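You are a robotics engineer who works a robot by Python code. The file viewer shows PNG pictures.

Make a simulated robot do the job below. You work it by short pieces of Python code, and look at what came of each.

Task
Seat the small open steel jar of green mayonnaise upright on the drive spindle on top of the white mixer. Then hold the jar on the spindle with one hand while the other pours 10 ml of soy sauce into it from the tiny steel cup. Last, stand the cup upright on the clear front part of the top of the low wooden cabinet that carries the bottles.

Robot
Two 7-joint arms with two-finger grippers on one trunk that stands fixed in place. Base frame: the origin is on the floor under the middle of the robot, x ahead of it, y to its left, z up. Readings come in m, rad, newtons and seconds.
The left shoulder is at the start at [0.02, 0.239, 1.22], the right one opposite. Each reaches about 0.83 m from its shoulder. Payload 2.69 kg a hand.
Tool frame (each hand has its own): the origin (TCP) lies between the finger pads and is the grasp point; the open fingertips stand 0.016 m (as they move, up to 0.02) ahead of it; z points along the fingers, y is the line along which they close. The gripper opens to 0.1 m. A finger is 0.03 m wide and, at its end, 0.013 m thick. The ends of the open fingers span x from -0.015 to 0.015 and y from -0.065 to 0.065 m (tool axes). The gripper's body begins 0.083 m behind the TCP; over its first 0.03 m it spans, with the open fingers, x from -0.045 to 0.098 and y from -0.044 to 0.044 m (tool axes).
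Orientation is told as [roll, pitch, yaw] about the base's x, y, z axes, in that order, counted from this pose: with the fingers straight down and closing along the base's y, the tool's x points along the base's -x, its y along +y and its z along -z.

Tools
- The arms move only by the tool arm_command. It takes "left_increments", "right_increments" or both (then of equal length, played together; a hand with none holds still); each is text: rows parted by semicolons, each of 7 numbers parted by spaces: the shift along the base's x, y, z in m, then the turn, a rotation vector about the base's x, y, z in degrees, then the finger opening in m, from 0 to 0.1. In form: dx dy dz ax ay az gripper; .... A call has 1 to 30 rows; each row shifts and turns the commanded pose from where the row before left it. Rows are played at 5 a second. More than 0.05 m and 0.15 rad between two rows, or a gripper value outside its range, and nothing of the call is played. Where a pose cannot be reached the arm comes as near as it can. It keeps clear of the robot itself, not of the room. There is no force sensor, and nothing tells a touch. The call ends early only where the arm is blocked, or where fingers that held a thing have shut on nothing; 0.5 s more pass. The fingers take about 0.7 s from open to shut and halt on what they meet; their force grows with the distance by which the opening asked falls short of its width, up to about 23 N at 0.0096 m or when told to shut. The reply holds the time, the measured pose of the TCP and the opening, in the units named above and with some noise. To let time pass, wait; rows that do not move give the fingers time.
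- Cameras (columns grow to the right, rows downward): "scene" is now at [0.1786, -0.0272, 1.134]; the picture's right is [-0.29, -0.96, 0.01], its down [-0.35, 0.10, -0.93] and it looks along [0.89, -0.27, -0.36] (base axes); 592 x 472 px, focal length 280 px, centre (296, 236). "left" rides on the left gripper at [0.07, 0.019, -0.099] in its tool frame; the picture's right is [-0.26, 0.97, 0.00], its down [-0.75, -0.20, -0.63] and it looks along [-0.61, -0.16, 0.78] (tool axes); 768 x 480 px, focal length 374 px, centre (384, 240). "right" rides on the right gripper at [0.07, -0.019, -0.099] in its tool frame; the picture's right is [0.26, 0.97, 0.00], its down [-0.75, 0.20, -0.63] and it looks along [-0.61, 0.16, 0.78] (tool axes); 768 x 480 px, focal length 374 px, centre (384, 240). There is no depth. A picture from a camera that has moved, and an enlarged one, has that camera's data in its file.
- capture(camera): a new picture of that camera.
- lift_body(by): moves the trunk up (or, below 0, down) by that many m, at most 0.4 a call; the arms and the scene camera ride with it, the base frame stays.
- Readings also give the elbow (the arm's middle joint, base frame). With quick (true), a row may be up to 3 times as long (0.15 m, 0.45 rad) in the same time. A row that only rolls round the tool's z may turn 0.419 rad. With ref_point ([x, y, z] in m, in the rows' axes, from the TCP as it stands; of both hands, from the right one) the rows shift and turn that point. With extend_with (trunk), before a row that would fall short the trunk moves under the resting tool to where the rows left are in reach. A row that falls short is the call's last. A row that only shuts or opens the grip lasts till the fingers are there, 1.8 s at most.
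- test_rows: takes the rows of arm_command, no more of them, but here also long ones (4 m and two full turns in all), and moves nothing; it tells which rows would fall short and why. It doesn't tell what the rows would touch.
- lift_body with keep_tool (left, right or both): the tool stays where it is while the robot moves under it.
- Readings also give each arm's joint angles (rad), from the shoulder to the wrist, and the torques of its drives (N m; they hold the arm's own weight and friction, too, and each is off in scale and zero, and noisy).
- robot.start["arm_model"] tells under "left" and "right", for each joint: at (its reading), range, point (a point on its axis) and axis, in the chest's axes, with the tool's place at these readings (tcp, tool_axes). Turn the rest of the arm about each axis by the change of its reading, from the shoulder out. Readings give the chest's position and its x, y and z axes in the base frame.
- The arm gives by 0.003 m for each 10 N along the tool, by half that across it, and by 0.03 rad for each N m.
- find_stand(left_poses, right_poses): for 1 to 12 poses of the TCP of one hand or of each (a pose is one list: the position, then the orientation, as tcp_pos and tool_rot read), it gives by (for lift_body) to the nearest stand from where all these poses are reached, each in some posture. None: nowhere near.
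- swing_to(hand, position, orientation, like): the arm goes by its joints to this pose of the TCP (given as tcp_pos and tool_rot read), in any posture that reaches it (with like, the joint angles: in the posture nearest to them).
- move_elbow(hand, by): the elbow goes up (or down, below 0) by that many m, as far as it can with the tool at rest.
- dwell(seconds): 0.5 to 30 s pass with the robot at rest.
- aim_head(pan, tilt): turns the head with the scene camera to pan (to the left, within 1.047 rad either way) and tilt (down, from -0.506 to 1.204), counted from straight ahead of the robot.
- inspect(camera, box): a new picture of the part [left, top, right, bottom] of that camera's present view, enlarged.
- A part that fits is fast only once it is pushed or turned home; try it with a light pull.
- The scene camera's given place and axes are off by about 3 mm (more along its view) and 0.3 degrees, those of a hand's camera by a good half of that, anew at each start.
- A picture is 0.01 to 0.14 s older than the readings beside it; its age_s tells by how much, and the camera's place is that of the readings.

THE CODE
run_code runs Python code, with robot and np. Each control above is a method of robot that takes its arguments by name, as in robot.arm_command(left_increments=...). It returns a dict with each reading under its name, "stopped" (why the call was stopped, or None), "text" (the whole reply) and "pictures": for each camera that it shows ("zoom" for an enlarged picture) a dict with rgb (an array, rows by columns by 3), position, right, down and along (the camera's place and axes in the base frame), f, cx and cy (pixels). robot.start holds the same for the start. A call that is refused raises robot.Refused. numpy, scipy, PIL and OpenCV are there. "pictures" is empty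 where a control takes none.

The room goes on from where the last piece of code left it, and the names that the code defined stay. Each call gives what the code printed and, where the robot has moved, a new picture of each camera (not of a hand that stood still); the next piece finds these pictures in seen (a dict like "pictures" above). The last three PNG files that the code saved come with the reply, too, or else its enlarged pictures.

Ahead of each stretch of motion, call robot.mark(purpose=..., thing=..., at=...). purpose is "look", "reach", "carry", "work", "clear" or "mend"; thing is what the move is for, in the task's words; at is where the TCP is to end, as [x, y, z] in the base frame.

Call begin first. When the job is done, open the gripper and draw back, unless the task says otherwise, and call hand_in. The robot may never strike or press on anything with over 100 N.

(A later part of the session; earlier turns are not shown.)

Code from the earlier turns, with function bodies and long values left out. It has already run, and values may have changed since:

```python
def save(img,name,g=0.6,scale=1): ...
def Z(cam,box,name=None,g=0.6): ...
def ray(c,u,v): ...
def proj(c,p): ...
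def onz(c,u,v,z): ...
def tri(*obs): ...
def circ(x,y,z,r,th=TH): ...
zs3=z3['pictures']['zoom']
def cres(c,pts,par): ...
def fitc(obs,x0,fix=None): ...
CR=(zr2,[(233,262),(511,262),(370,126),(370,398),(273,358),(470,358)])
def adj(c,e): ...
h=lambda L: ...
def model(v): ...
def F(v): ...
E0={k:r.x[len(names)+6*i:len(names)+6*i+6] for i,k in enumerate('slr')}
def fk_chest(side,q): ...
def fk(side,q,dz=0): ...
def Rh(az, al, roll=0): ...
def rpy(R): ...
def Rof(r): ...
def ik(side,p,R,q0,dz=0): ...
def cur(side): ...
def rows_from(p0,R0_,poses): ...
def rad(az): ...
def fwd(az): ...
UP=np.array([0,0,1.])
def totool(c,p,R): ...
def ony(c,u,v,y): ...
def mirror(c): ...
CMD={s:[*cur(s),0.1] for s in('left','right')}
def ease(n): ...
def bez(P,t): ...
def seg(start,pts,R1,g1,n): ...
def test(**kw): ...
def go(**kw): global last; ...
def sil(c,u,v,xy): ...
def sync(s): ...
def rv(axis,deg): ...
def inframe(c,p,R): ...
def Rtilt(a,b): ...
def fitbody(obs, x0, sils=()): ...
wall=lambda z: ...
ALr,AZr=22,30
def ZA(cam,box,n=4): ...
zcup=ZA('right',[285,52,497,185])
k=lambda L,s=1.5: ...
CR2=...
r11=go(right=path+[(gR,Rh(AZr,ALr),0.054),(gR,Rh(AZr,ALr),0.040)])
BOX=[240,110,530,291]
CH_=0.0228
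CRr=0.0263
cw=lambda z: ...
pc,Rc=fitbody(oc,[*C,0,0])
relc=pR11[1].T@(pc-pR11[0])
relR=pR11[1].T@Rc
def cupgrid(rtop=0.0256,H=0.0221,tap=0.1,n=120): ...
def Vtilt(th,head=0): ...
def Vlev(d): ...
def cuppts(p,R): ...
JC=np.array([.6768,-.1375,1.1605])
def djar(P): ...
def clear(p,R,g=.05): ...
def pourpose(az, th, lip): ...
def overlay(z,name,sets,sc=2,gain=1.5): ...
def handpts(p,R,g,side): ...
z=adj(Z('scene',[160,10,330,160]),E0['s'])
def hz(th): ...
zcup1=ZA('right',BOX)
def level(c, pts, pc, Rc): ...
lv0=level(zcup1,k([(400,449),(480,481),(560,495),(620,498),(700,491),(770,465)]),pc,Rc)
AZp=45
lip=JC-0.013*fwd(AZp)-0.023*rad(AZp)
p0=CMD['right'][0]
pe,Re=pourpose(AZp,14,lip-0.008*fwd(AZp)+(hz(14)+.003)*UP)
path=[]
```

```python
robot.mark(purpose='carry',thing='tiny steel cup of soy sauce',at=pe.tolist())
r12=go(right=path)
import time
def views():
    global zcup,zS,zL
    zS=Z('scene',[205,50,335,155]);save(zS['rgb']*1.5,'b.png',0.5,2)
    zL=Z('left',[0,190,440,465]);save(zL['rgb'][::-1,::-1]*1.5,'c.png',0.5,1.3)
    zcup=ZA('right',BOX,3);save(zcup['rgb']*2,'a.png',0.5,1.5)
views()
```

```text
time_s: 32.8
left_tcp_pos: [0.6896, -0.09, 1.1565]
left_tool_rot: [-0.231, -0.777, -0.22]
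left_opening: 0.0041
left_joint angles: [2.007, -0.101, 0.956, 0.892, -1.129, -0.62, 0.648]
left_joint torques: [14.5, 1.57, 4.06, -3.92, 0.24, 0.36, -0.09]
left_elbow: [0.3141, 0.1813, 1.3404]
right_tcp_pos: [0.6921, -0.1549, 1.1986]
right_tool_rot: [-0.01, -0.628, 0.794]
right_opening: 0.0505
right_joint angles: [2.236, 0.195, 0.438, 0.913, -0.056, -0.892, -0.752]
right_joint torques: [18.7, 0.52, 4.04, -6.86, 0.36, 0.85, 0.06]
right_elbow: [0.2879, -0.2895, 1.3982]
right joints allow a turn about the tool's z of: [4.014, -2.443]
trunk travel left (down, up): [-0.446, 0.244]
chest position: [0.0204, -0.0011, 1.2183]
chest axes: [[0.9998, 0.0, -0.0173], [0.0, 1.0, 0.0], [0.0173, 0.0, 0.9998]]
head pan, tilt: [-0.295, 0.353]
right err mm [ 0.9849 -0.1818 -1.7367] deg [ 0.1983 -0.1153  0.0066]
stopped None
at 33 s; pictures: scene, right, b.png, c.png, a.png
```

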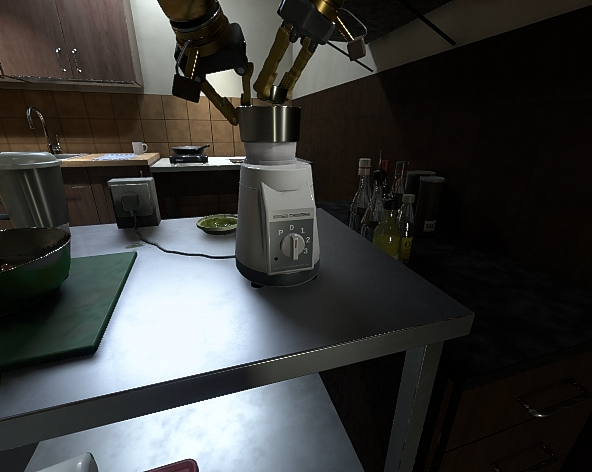

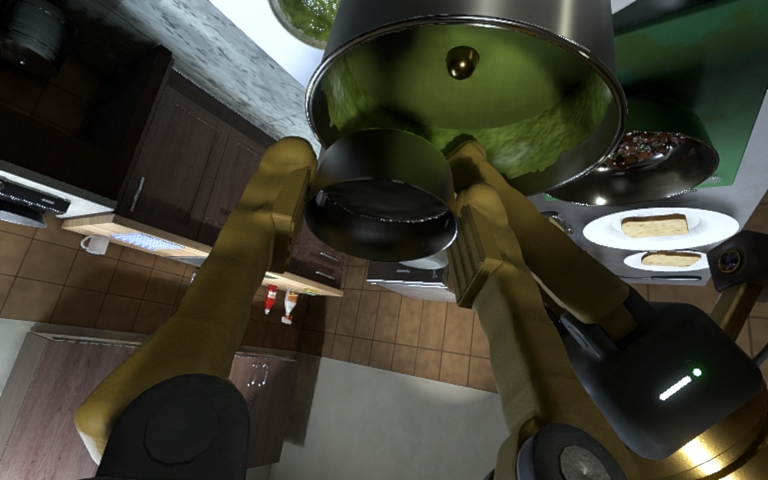

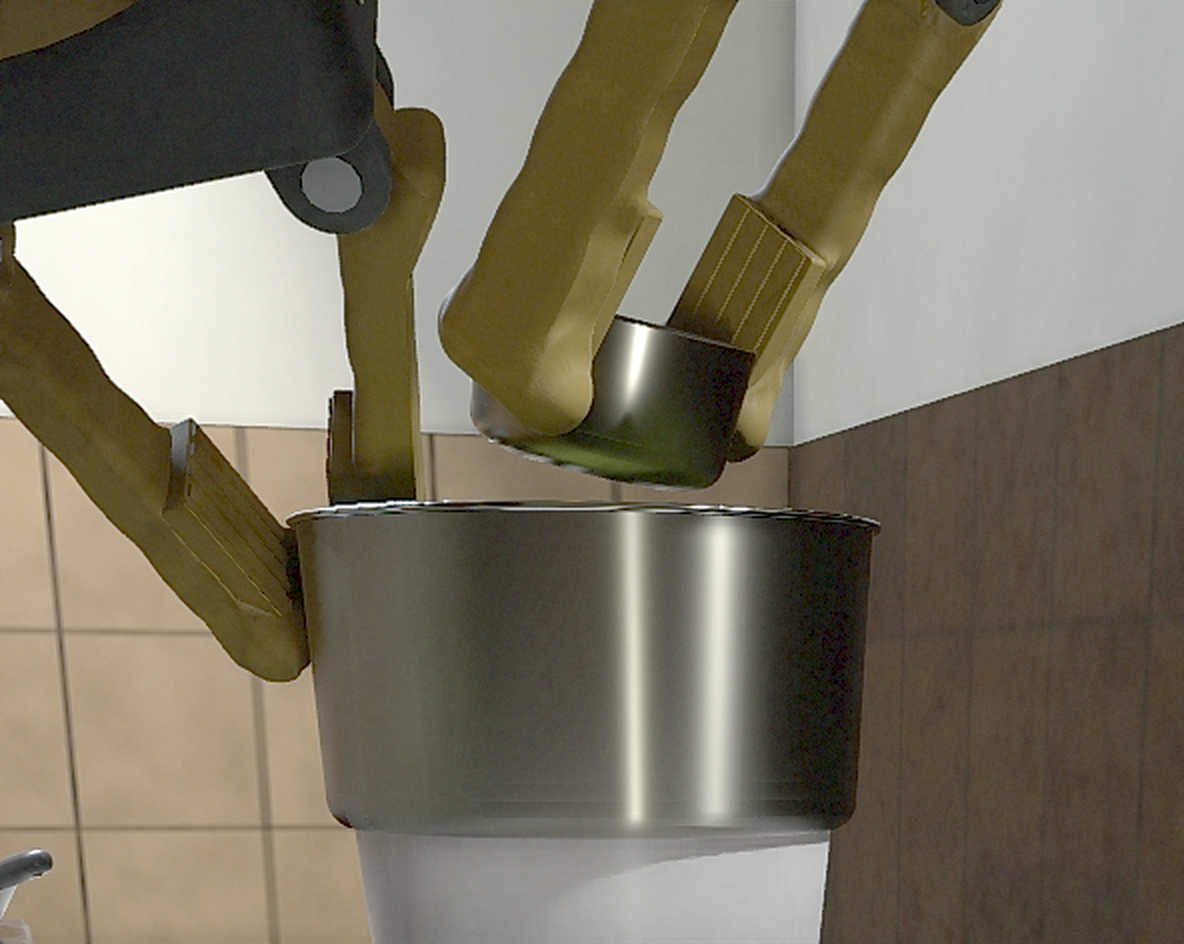

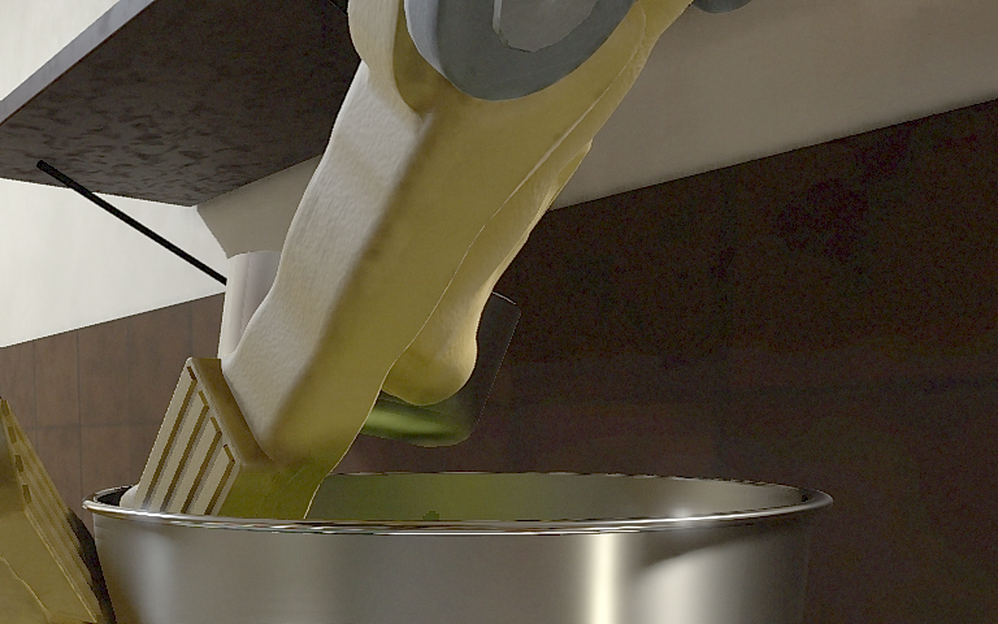

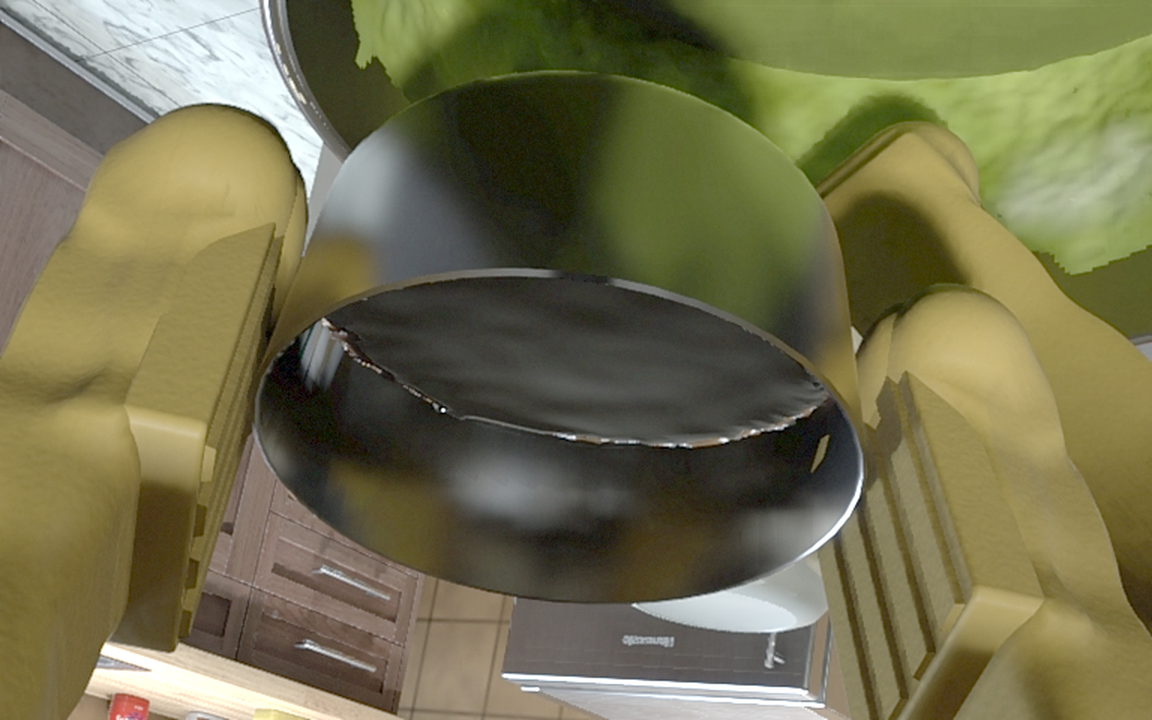

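```python
cR=seen['right']
print(fitc([(cR,[(305,105),(627,108),(450,15),(370,33),(560,36),(590,171),(325,149)])],[*JC,.0535],{3:.0535}))
def cuppose():
    p,R=cur('right');return p+R@relc,R@relR
pc_,Rc_=cuppose();print('lip',pc_+Rc_@(-CRr*fwd(AZr)+CH_*UP),'tilt',np.degrees(np.arccos(Rc_[2,2])))
zcup=ZA('right',BOX,3);save(zcup['rgb']*2,'a.png',0.5,1.5)
```

```text
(array([ 0.6767, -0.1376,  1.1617,  0.0535]), array([ 0.2,  0. ,  0.4, -0.4, -0.1, -0.1, -0. ]))
lip [ 0.6792 -0.1688  1.1907] tilt 14.221835384874545
at 33 s; pictures: a.png
```

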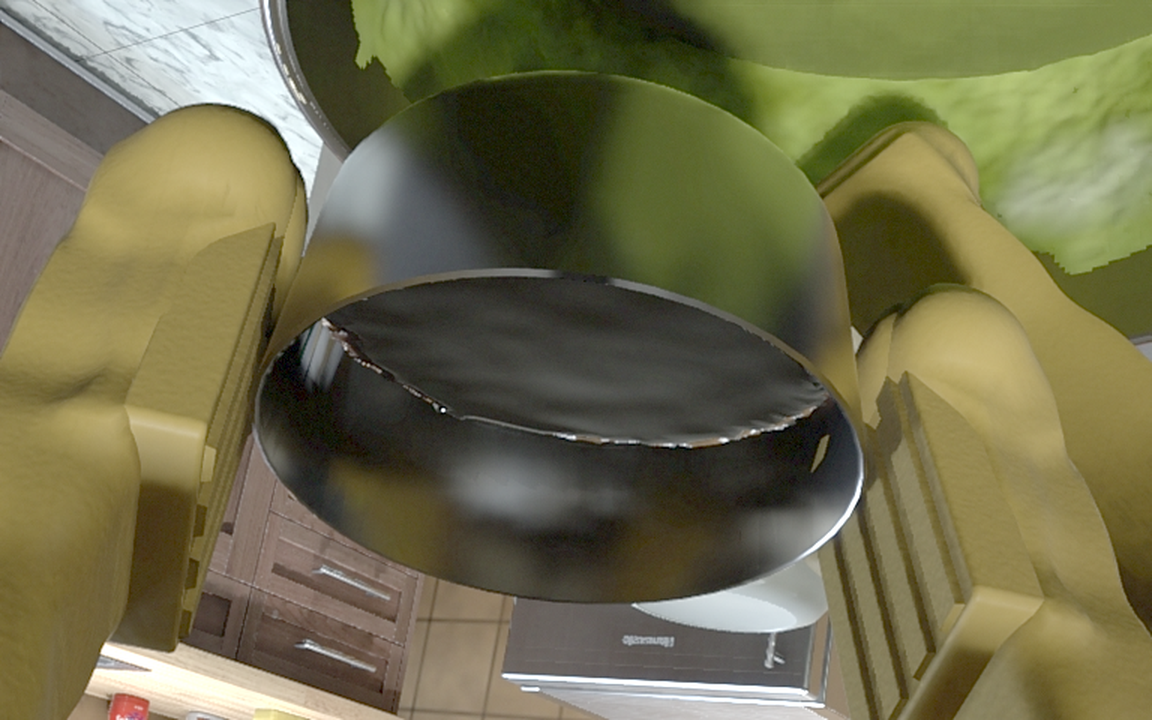

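```python
print(level(zcup,k([(400,384),(460,417),(540,435),(620,444),(700,446),(770,432)]),pc_,Rc_))
sync('right');p0,R0_,_=CMD['right']
lip0=pc_+Rc_@(-CRr*fwd(AZr)+CH_*UP)
path=[]
for th in(15,17.5,20,22.5,24.5,26,27.5,29,30.3,31.3,32):
    w=np.clip((th-14)/10,0,1);w=w*w*(3-2*w)
    path.append((*pourpose(AZp,th,(1-w)*lip0+w*(lip+hz(th)*UP)),.04))
print(np.min([clear(p,R) for p,R,g in path],0))
t=test(right=path);print(t)
if t.startswith('every'):
    robot.mark(purpose='work',thing='pour 10 ml of soy sauce from the tiny steel cup into the jar',at=pourpose(AZp,42,lip+hz(42)*UP)[0].tolist())
    r13=go(right=path);views()
```

```text
[-12.7165 -11.2322 -11.0486 -10.7773 -10.0157  -9.3449]
[ 7. 14. 11. 10.]
every row is in reach
time_s: 36.0
left_tcp_pos: [0.6896, -0.09, 1.1565]
left_tool_rot: [-0.231, -0.777, -0.22]
left_opening: 0.0041
left_joint angles: [2.007, -0.101, 0.956, 0.892, -1.129, -0.62, 0.648]
left_joint torques: [14.55, 1.89, 4.05, -3.42, 0.26, 0.26, -0.08]
left_elbow: [0.3163, 0.1835, 1.3407]
right_tcp_pos: [0.693, -0.1499, 1.1945]
right_tool_rot: [-0.016, -0.936, 0.798]
right_opening: 0.0505
right_joint angles: [2.238, 0.408, 0.597, 1.206, 0.007, -0.499, -0.953]
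right_joint torques: [17.13, -0.8, 6.68, -5.9, 0.52, 0.91, -0.06]
right_elbow: [0.2722, -0.3527, 1.3878]
right joints allow a turn about the tool's z of: [4.538, -2.618]
trunk travel left (down, up): [-0.446, 0.244]
chest position: [0.0205, -0.0012, 1.2183]
chest axes: [[0.9998, 0.0, -0.0173], [0.0, 1.0, 0.0], [0.0173, 0.0, 0.9998]]
head pan, tilt: [-0.295, 0.353]
right err mm [-1.4038  1.5295  0.4918] deg [-0.0921  0.0913 -0.0002]
stopped None
at 37 s; pictures: scene, right, b.png, c.png, a.png
```

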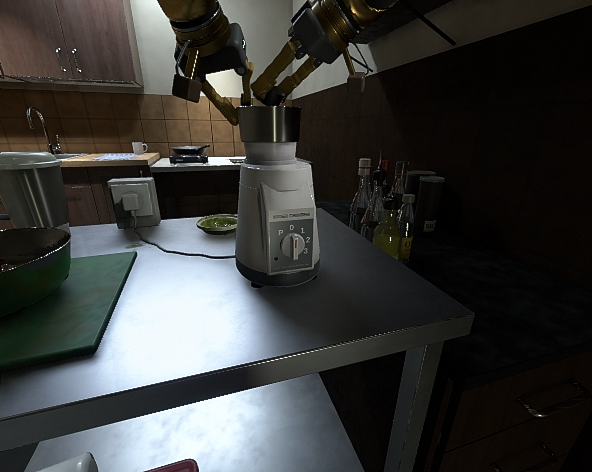

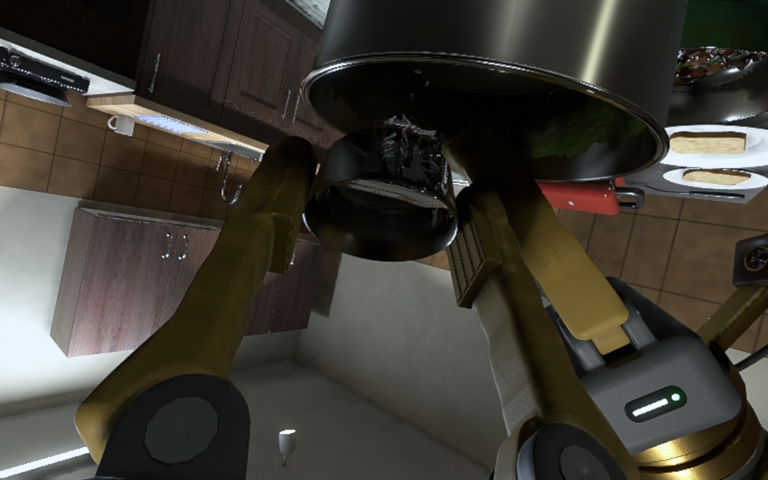

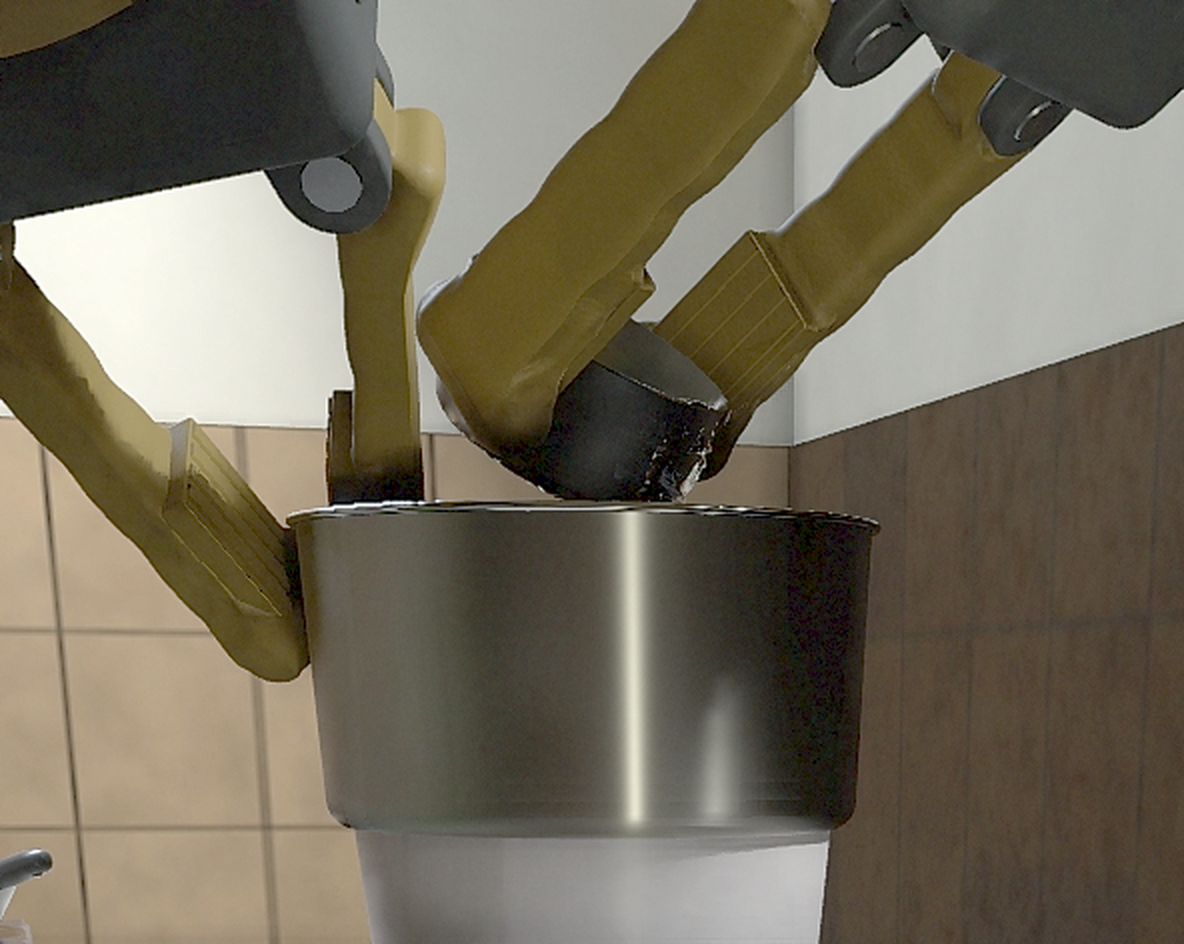

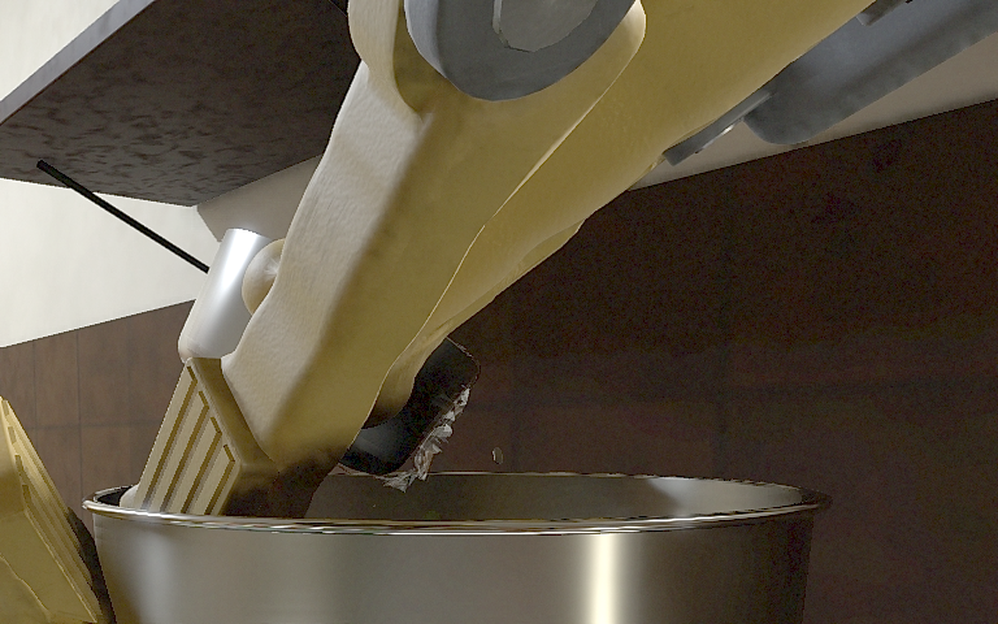

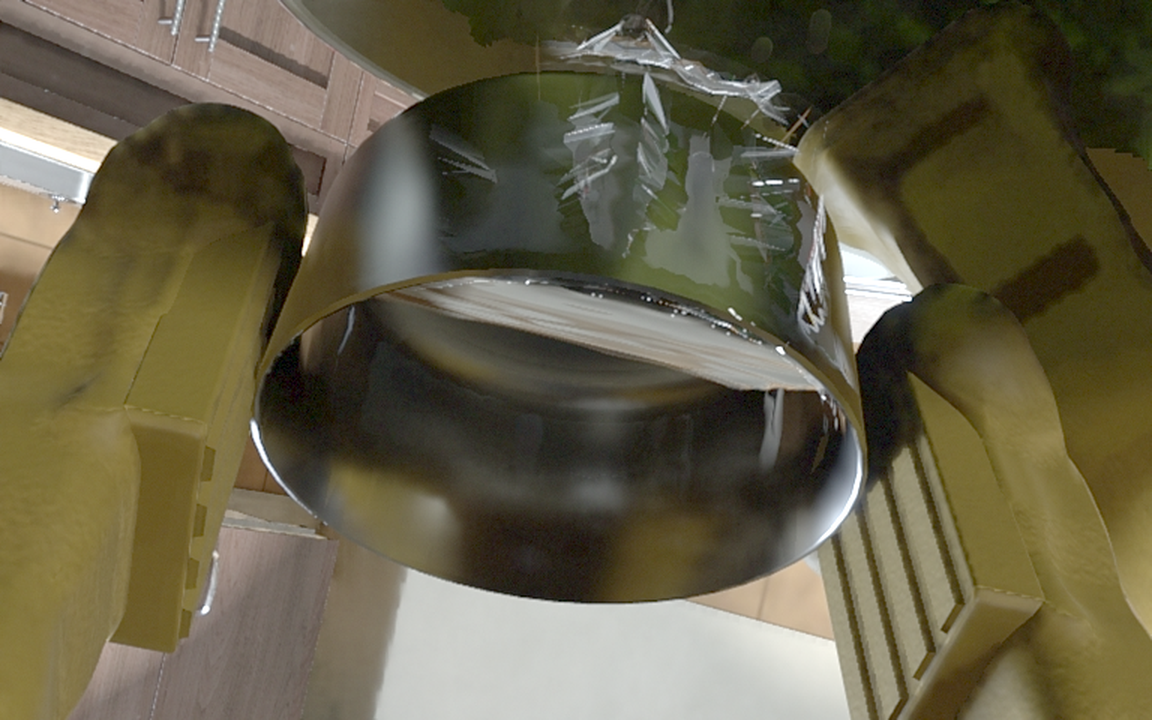

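```python
pc_,Rc_=cuppose()
cc_=inframe(zcup,pc_+Rc_[:,2]*CH_,Rc_)
for uv in k([(600,412),(600,385)]): print([onz(cc_,*uv,z) for z in(-.021,-.022)])
def P(th,back=0,up=0): return (*pourpose(AZp,th,lip+(hz(th)+up)*UP-back*fwd(AZp)),.04)
path=[P(th) for th in(33,34.5,36,37.5,39,40.2,41)]+[P(41)]*9
backp=[P(39),P(34),P(28,.001),P(22,.004),P(16,.008),P(12,.012),P(10,.014)]
print(np.min([clear(p,R) for p,R,g in path+backp],0))
t=test(right=path+backp);print(t)
if t.startswith('every'):
    r14=go(right=path)
    zA=Z('right',BOX);save(zA['rgb']*2,'b.png',0.5,1.5)
    zL=Z('left',[0,190,440,465]);save(zL['rgb'][::-1,::-1]*1.5,'c.png',0.5,1.3)
    r15=go(right=backp)
    last=robot.dwell(seconds=2.0)
    zcup=ZA('right',BOX,3);save(zcup['rgb']*2,'a.png',0.5,1.5)
```

```text
[array([ 0.0166,  0.018 , -0.021 ]), array([ 0.0177,  0.019 , -0.022 ])]
[array([ 0.013 ,  0.0144, -0.021 ]), array([ 0.0141,  0.0154, -0.022 ])]
[ 8. 14. 10. 10.]
every row is in reach
time_s: 43.4
left_tcp_pos: [0.6896, -0.09, 1.1565]
left_tool_rot: [-0.231, -0.777, -0.22]
left_opening: 0.0041
left_joint angles: [2.007, -0.101, 0.956, 0.892, -1.129, -0.62, 0.648]
left_joint torques: [14.56, 2.0, 3.88, -3.81, 0.25, 0.3, -0.08]
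left_elbow: [0.3162, 0.1807, 1.3384]
right_tcp_pos: [0.6913, -0.1523, 1.1936]
right_tool_rot: [-0.021, -1.094, 0.8]
right_opening: 0.0505
right_joint angles: [2.173, 0.543, 0.737, 1.318, 0.026, -0.34, -1.096]
right_joint torques: [17.0, -0.92, 7.76, -5.21, 0.35, 0.69, -0.02]
right_elbow: [0.2675, -0.3882, 1.3607]
right joints allow a turn about the tool's z of: [4.712, -2.618]
trunk travel left (down, up): [-0.446, 0.244]
chest position: [0.0204, -0.0011, 1.2183]
chest axes: [[0.9999, 0.0, -0.0173], [0.0, 1.0, 0.0], [0.0173, 0.0, 0.9999]]
head pan, tilt: [-0.295, 0.353]
right err mm [-1.4959  0.7374  0.9156] deg [-0.0665  0.0406 -0.1312]
stopped None
time_s: 45.5
left_tcp_pos: [0.6896, -0.09, 1.1565]
left_tool_rot: [-0.231, -0.777, -0.22]
left_opening: 0.0041
left_joint angles: [2.007, -0.101, 0.956, 0.892, -1.129, -0.62, 0.648]
left_joint torques: [14.03, 1.53, 3.93, -3.93, 0.22, 0.32, -0.07]
left_elbow: [0.3154, 0.1813, 1.3399]
right_tcp_pos: [0.6861, -0.1576, 1.1981]
right_tool_rot: [-0.007, -0.552, 0.795]
right_opening: 0.0505
right_joint angles: [2.227, 0.161, 0.408, 0.855, -0.068, -0.984, -0.73]
right_joint torques: [18.93, 0.47, 3.81, -7.46, 0.28, 0.67, 0.03]
right_elbow: [0.2906, -0.2763, 1.3916]
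right joints allow a turn about the tool's z of: [4.014, -2.443]
trunk travel left (down, up): [-0.446, 0.244]
chest position: [0.0204, -0.0012, 1.2183]
chest axes: [[0.9998, 0.0, -0.0173], [0.0, 1.0, 0.0], [0.0173, 0.0, 0.9998]]
head pan, tilt: [-0.295, 0.353]
right err mm [-1.1263  1.0069  0.1041] deg [0.0239 0.2134 0.1513]
stopped None
at 48 s; pictures: scene, right, b.png, c.png, a.png
```

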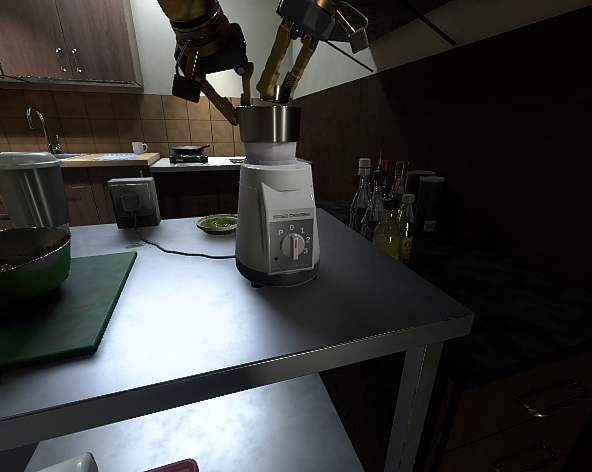

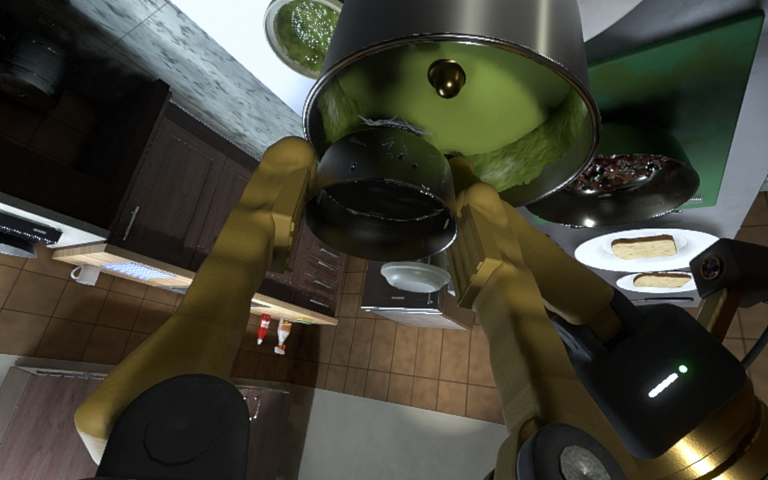

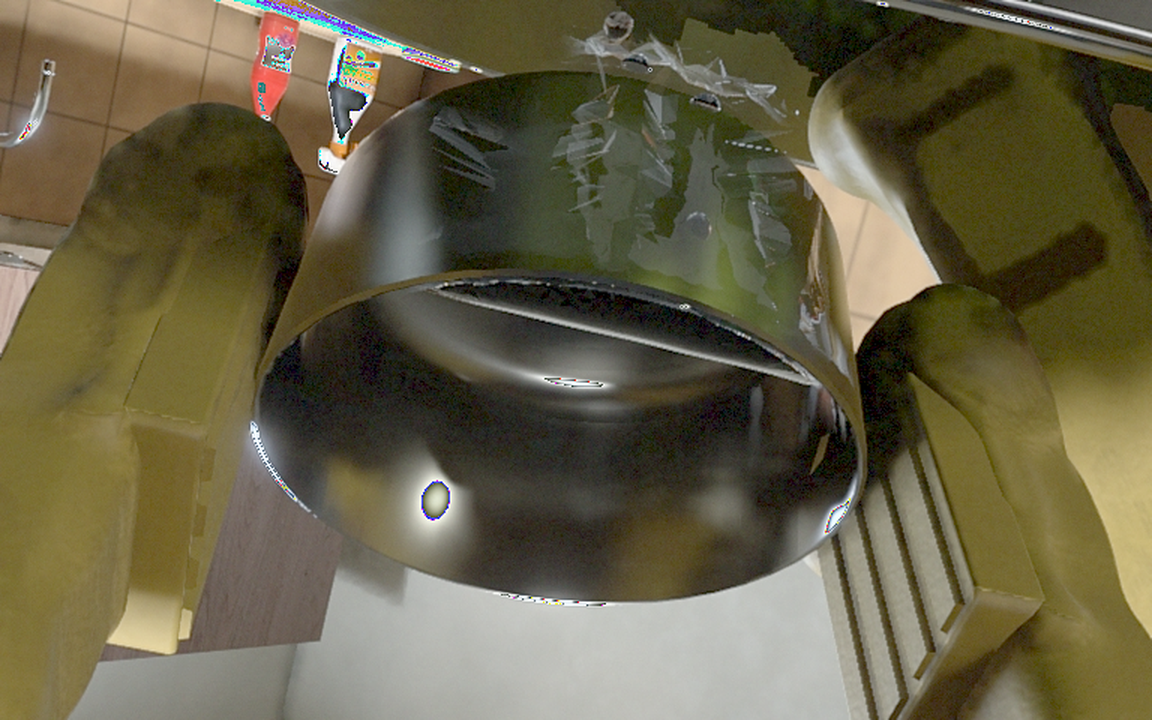

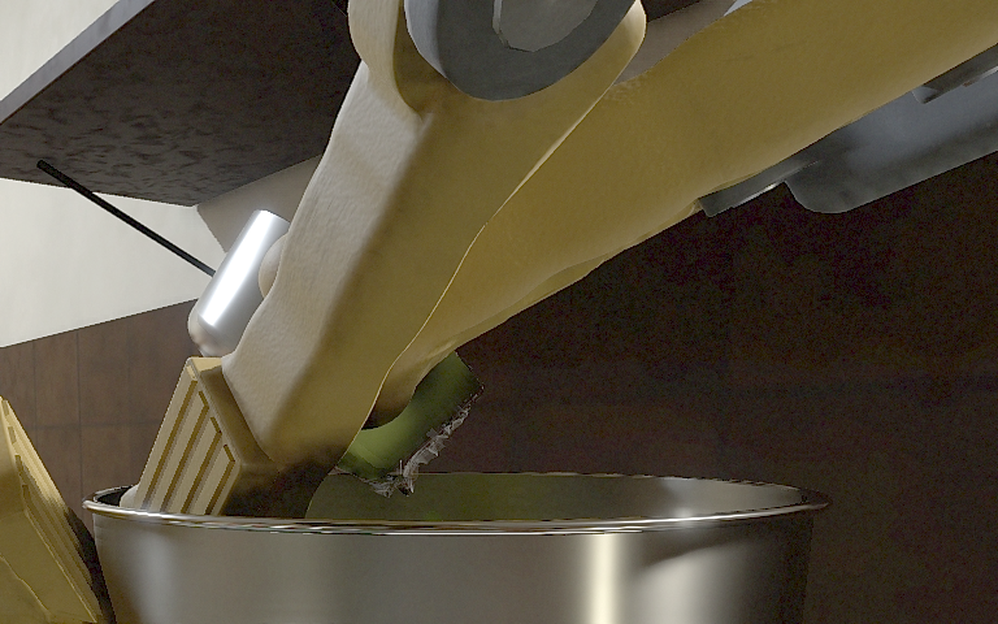

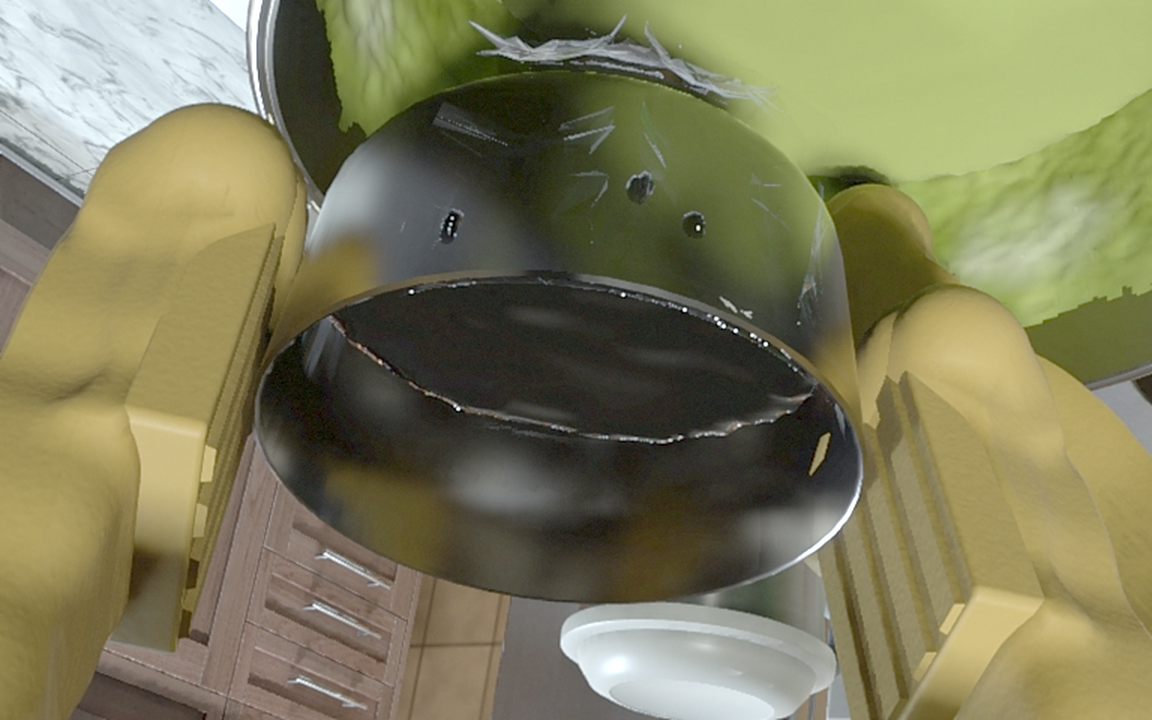

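```python
pc_,Rc_=cuppose();print(np.degrees(np.arccos(Rc_[2,2])))
print(level(zcup,k([(350,342),(400,376),(460,408),(540,426),(600,436),(660,441),(720,431),(770,416),(805,398)]),pc_,Rc_))
zcup=ZA('right',BOX,3);save(zcup['rgb']*2,'a.png',0.5,1.5)
zj=Z('right',[290,20,620,226],'b.png',0.6)
```

```text
9.695533891833314
[-14.434  -14.7257 -14.269  -14.7755 -14.598  -14.2043 -14.6573 -14.8067 -14.8185]
at 48 s; pictures: a.png, b.png
```

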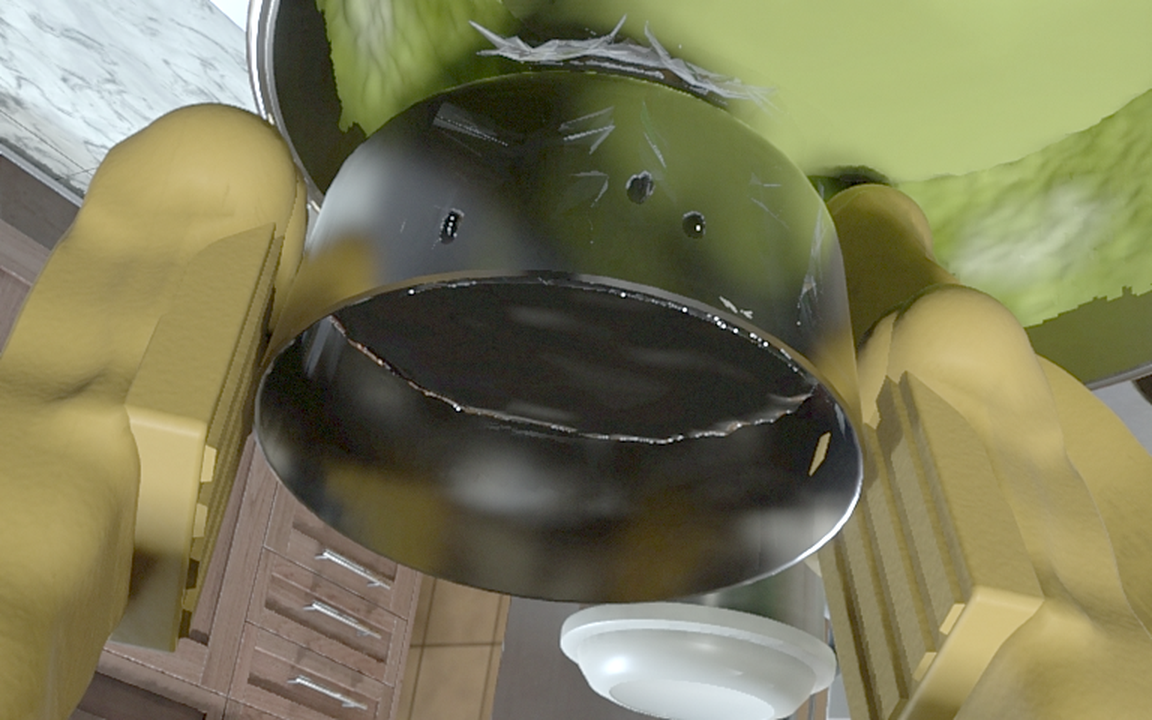

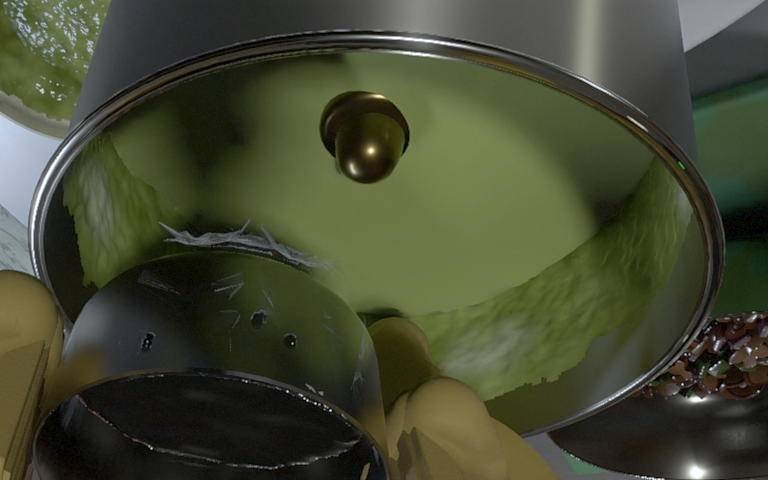

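```python
def aligned(c,pts,x0):
    f,_=fitc([(c,pts)],x0,{3:CRr});return inframe(c,f[:3],np.eye(3))
x0=[.605,-.301,.906,CRr]
A_=aligned(zs3,h([(308,437),(729,474),(450,369),(580,542),(400,514),(640,401),(690,524),(360,387)]),x0)
B_=aligned(*CR,x0);C_=aligned(*CR2,x0);D_=inframe(zcup1,pc+Rc[:,2]*CH_,np.eye(3))
print(tri((A_,232,251),(B_,401,233),(C_,648/1.5,396/1.5)))
print(tri((A_,209,246),(B_,436,185),(C_,783/1.5,356/1.5)))
print(tri((A_,305,260.5),(B_,335,190),(C_,563/1.5,260/1.5)))
print('dyn0',level(zcup1,k([(330,370),(360,405),(420,442),(500,474),(600,485),(700,476),(770,446),(815,415)]),pc,Rc))
def cupgrid(rtop=0.0256,H=0.0221,tap=0.1,f=0.003,N=1500000):
    rng=np.random.default_rng(0);U=rng.random((N,3))
    X=(2*U[:,0]-1)*rtop;Y=(2*U[:,1]-1)*rtop;Zz=-U[:,2]*H;rr=rtop+tap*Zz
    hb=Zz+H;rr=rr-np.where(hb<f,f-np.sqrt(np.clip(f*f-(f-hb)**2,0,1)),0);m=np.hypot(X,Y)<rr
    return X[m],Zz[m],(2*rtop)**2*H/N*1e6
GX,GZ,dV=cupgrid()
def Vw(th,lev): t=np.radians(th);return round(dV*np.sum(GZ*np.cos(t)-GX*np.sin(t)<lev/1000),2)
print('V0',[Vw(0,l) for l in(-11.2,-12.2,-13)],'14deg',Vw(14.2,-10.8),'now',Vw(9.7,-14.6))
def rimlev(c,r,pts):
    p,R=np.array(r['right_tcp_pos']),Rof(r['right_tool_rot']);pc_,Rc_=p+R@relc,R@relR
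    cc_=inframe(c,pc_+Rc_[:,2]*CH_,Rc_);th=np.degrees(np.arccos(Rc_[2,2]))
    q=[onz(cc_,*uv,0) for uv in pts];lv=[(Rc_@a)[2]*1000 for a in q]
    print(th,[np.linalg.norm(a) for a in q],lv,'head',np.mean(lv)+25.6*np.sin(np.radians(th)),'V',Vw(th,np.mean(lv)))
rimlev(zA,r14,k([(435,286),(812,382)]))
for hd in(.002,.0025,.003): print(hd,[(th,round(float(Vtilt(th,hd)),1)) for th in(32,41,48,50,52,54,56,58,60)])
```

```text
(array([-0.0032,  0.0052, -0.0081]), [array([11.7, 11.6]), array([1.2, 8.8]), array([-0. , 22.6])])
(array([-0.0119,  0.0111, -0.0063]), [array([32. , 27.7]), array([ 9.1, 24.3]), array([-3.9, 52.2])])
(array([-0.0091, -0.01  , -0.008 ]), [array([3.5, 4.1]), array([-1.4,  1.7]), array([ 0.9, 10.8])])
dyn0 [-13.0558 -12.7672 -12.9488 -12.5958 -12.8024 -12.5963 -12.9205 -12.4315]
V0 [np.float64(19.36), np.float64(17.47), np.float64(15.97)] 14deg 19.6 now 12.7
40.92431081958894 [np.float64(0.024418489713011908), np.float64(0.02527820760565393)] [np.float64(-13.179662285649707), np.float64(-12.708967586941677)] head 3.825258601079968 V 13.37
0.002 [(32, 16.3), (41, 10.7), (48, 7.7), (50, 7.0), (52, 6.3), (54, 5.7), (56, 5.2), (58, 4.7), (60, 4.2)]
0.0025 [(32, 17.2), (41, 11.4), (48, 8.3), (50, 7.5), (52, 6.9), (54, 6.2), (56, 5.7), (58, 5.1), (60, 4.6)]
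0.003 [(32, 18.1), (41, 12.1), (48, 8.9), (50, 8.1), (52, 7.4), (54, 6.8), (56, 6.2), (58, 5.6), (60, 5.1)]
at 48 s; pictures: none, as the robot has not moved
```

```python
camcup=inframe(zcup1,pc+Rc[:,2]*CH_,Rc)
def wallpts(pts):
    out=[]
    for u,v in pts:
        o,d=ray(camcup,u,v);r0=0.0256+0.1*o[2];k_=0.1*d[2]
        s=np.roots([d[:2]@d[:2]-k_**2,2*(o[:2]@d[:2]-r0*k_),o[:2]@o[:2]-r0**2]).real.max();out.append(o+s*d)
    return np.array(out)
def plane(r,pts):
    Rc_=Rof(r['right_tool_rot'])@relR;W=wallpts(k(pts))@Rc_.T*1000
    th=np.degrees(np.arccos(Rc_[2,2]));c0=Rc_@[0,0,-13]
    co=np.linalg.lstsq(np.c_[W[:,:2]-c0[:2],np.ones(len(W))],W[:,2],rcond=None)[0]
    print(round(th,1),W[:,2].round(1),'plane',co,'V plane',Vw(th,co[2]),'V mean',Vw(th,W[:,2].mean()))
plane(r11,[(322,335),(330,370),(360,405),(420,442),(500,474),(600,485),(700,476),(770,446),(815,415)])
plane(r11,[(320,372),(350,412),(400,449),(480,481),(560,495),(620,498),(700,491),(770,465),(815,432)])
plane(r12,[(325,322),(345,345),(360,362),(400,384),(443,410),(460,417),(540,435),(620,444),(700,446),(770,432),(805,416),(826,400)])
plane(r15,[(335,320),(350,342),(400,376),(460,408),(540,426),(600,436),(660,441),(720,431),(770,416),(805,398),(812,391)])
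plane(r13,[(385,297),(460,320),(780,390),(825,393)])
for r_,pts in((r13,[(378,294),(826,393)]),(r14,[(435,286),(812,382)])):
    Rc_=Rof(r_['right_tool_rot'])@relR;th=np.degrees(np.arccos(Rc_[2,2]))
    lv=[(Rc_@onz(camcup,*uv,0))[2]*1000 for uv in k(pts)];print(th,lv,np.mean(lv)+25.6*np.sin(np.radians(th)),Vw(th,np.mean(lv)))
```

```text
0.5 [-14.7 -13.1 -12.8 -12.9 -12.6 -12.8 -12.6 -12.9 -12.4] plane [  0.0185   0.0394 -13.5243] V plane 15.0 V mean 16.0
0.5 [-11.8 -11.3 -11.1 -11.2 -11.4 -11.3 -10.9 -10.9 -10.7] plane [ -0.0124   0.009  -11.1152] V plane 19.52 V mean 19.4
14.2 [-13.1 -12.8 -12.2 -12.3 -11.4 -11.3 -11.6 -11.8 -11.7 -12.  -12.3 -12.5] plane [  0.0308   0.0599 -13.0718] V plane 15.22 V mean 17.11
9.9 [-15.3 -14.8 -14.9 -14.3 -14.7 -14.5 -14.1 -14.5 -14.6 -14.6 -14.8] plane [  0.0109   0.0308 -15.161 ] V plane 11.66 V mean 12.59
31.9 [-13.  -13.  -12.1 -12. ] plane [ -0.0236   0.0025 -12.3852] V plane 14.88 V mean 14.7
31.870352921958524 [np.float64(-9.518871253895648), np.float64(-9.95185798347413)] 3.7814090858015295 19.69
40.92431081958894 [np.float64(-13.462627818204831), np.float64(-12.97252306788305)] 3.5519980943317186 12.97
at 48 s; pictures: none, as the robot has not moved
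```

```python
print(camcup['position'])
lipc=-0.0256*fwd(AZr)
for r_,pts in((r13,[(500,328),(600,350),(700,373)]),(r14,[(500,305),(620,333),(740,365)])):
    Rc_=Rof(r_['right_tool_rot'])@relR;th=np.degrees(np.arccos(Rc_[2,2]))
    d=Rc_@(camcup['position']-lipc);print('tilt',th,'cam elev from lip',np.degrees(np.arcsin(d[2]/np.linalg.norm(d))))
    for H in(.0221,.021,.020,.019):
        q=np.array([onz(camcup,*uv,-H) for uv in k(pts)]);lv=(q@Rc_.T)[:,2]*1000
        GX,GZ,dV=cupgrid(H=H,N=400000)
        print(H,lv.round(1),'head',round(lv.mean()+25.6*np.sin(np.radians(th)),2),'V',Vw(th,lv.mean()),'| V0',Vw(0,-12.8),Vw(14.2,-12),'now',Vw(9.9,-14.6))
a=zA['rgb'].astype(float);save(a[130:330,170:580]*2,'a.png',0.6,3)
save(zcup1['rgb'][150:410,160:590]*4,'b.png',0.6,2.8)
save(zcup['rgb'][150:410,160:590]*3,'c.png',0.6,2.8)
```

```text
[-0.0841 -0.0702  0.0672]
tilt 31.870352921958524 cam elev from lip 7.239871048455388
0.0221 [-12.2 -12.4 -12.4] head 1.19 V 14.98 | V0 16.32 17.26 now 12.66
0.021 [-12.1 -12.2 -12.2] head 1.34 V 13.74 | V0 14.42 15.38 now 10.8
0.02 [-11.9 -12.1 -12.1] head 1.48 V 12.63 | V0 12.69 13.64 now 9.06
0.019 [-11.8 -11.9 -12. ] head 1.62 V 11.58 | V0 10.95 11.89 now 7.33
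tilt 40.92431081958894 cam elev from lip -1.6725514566343682
0.0221 [-11.  -11.  -10.7] head 5.87 V 16.45 | V0 16.32 17.26 now 12.66
0.021 [-11.1 -11.1 -10.8] head 5.76 V 14.91 | V0 14.42 15.38 now 10.8
0.02 [-11.2 -11.2 -10.9] head 5.66 V 13.58 | V0 12.69 13.64 now 9.06
0.019 [-11.3 -11.3 -11. ] head 5.56 V 12.32 | V0 10.95 11.89 now 7.33
at 48 s; pictures: a.png, b.png, c.png
```

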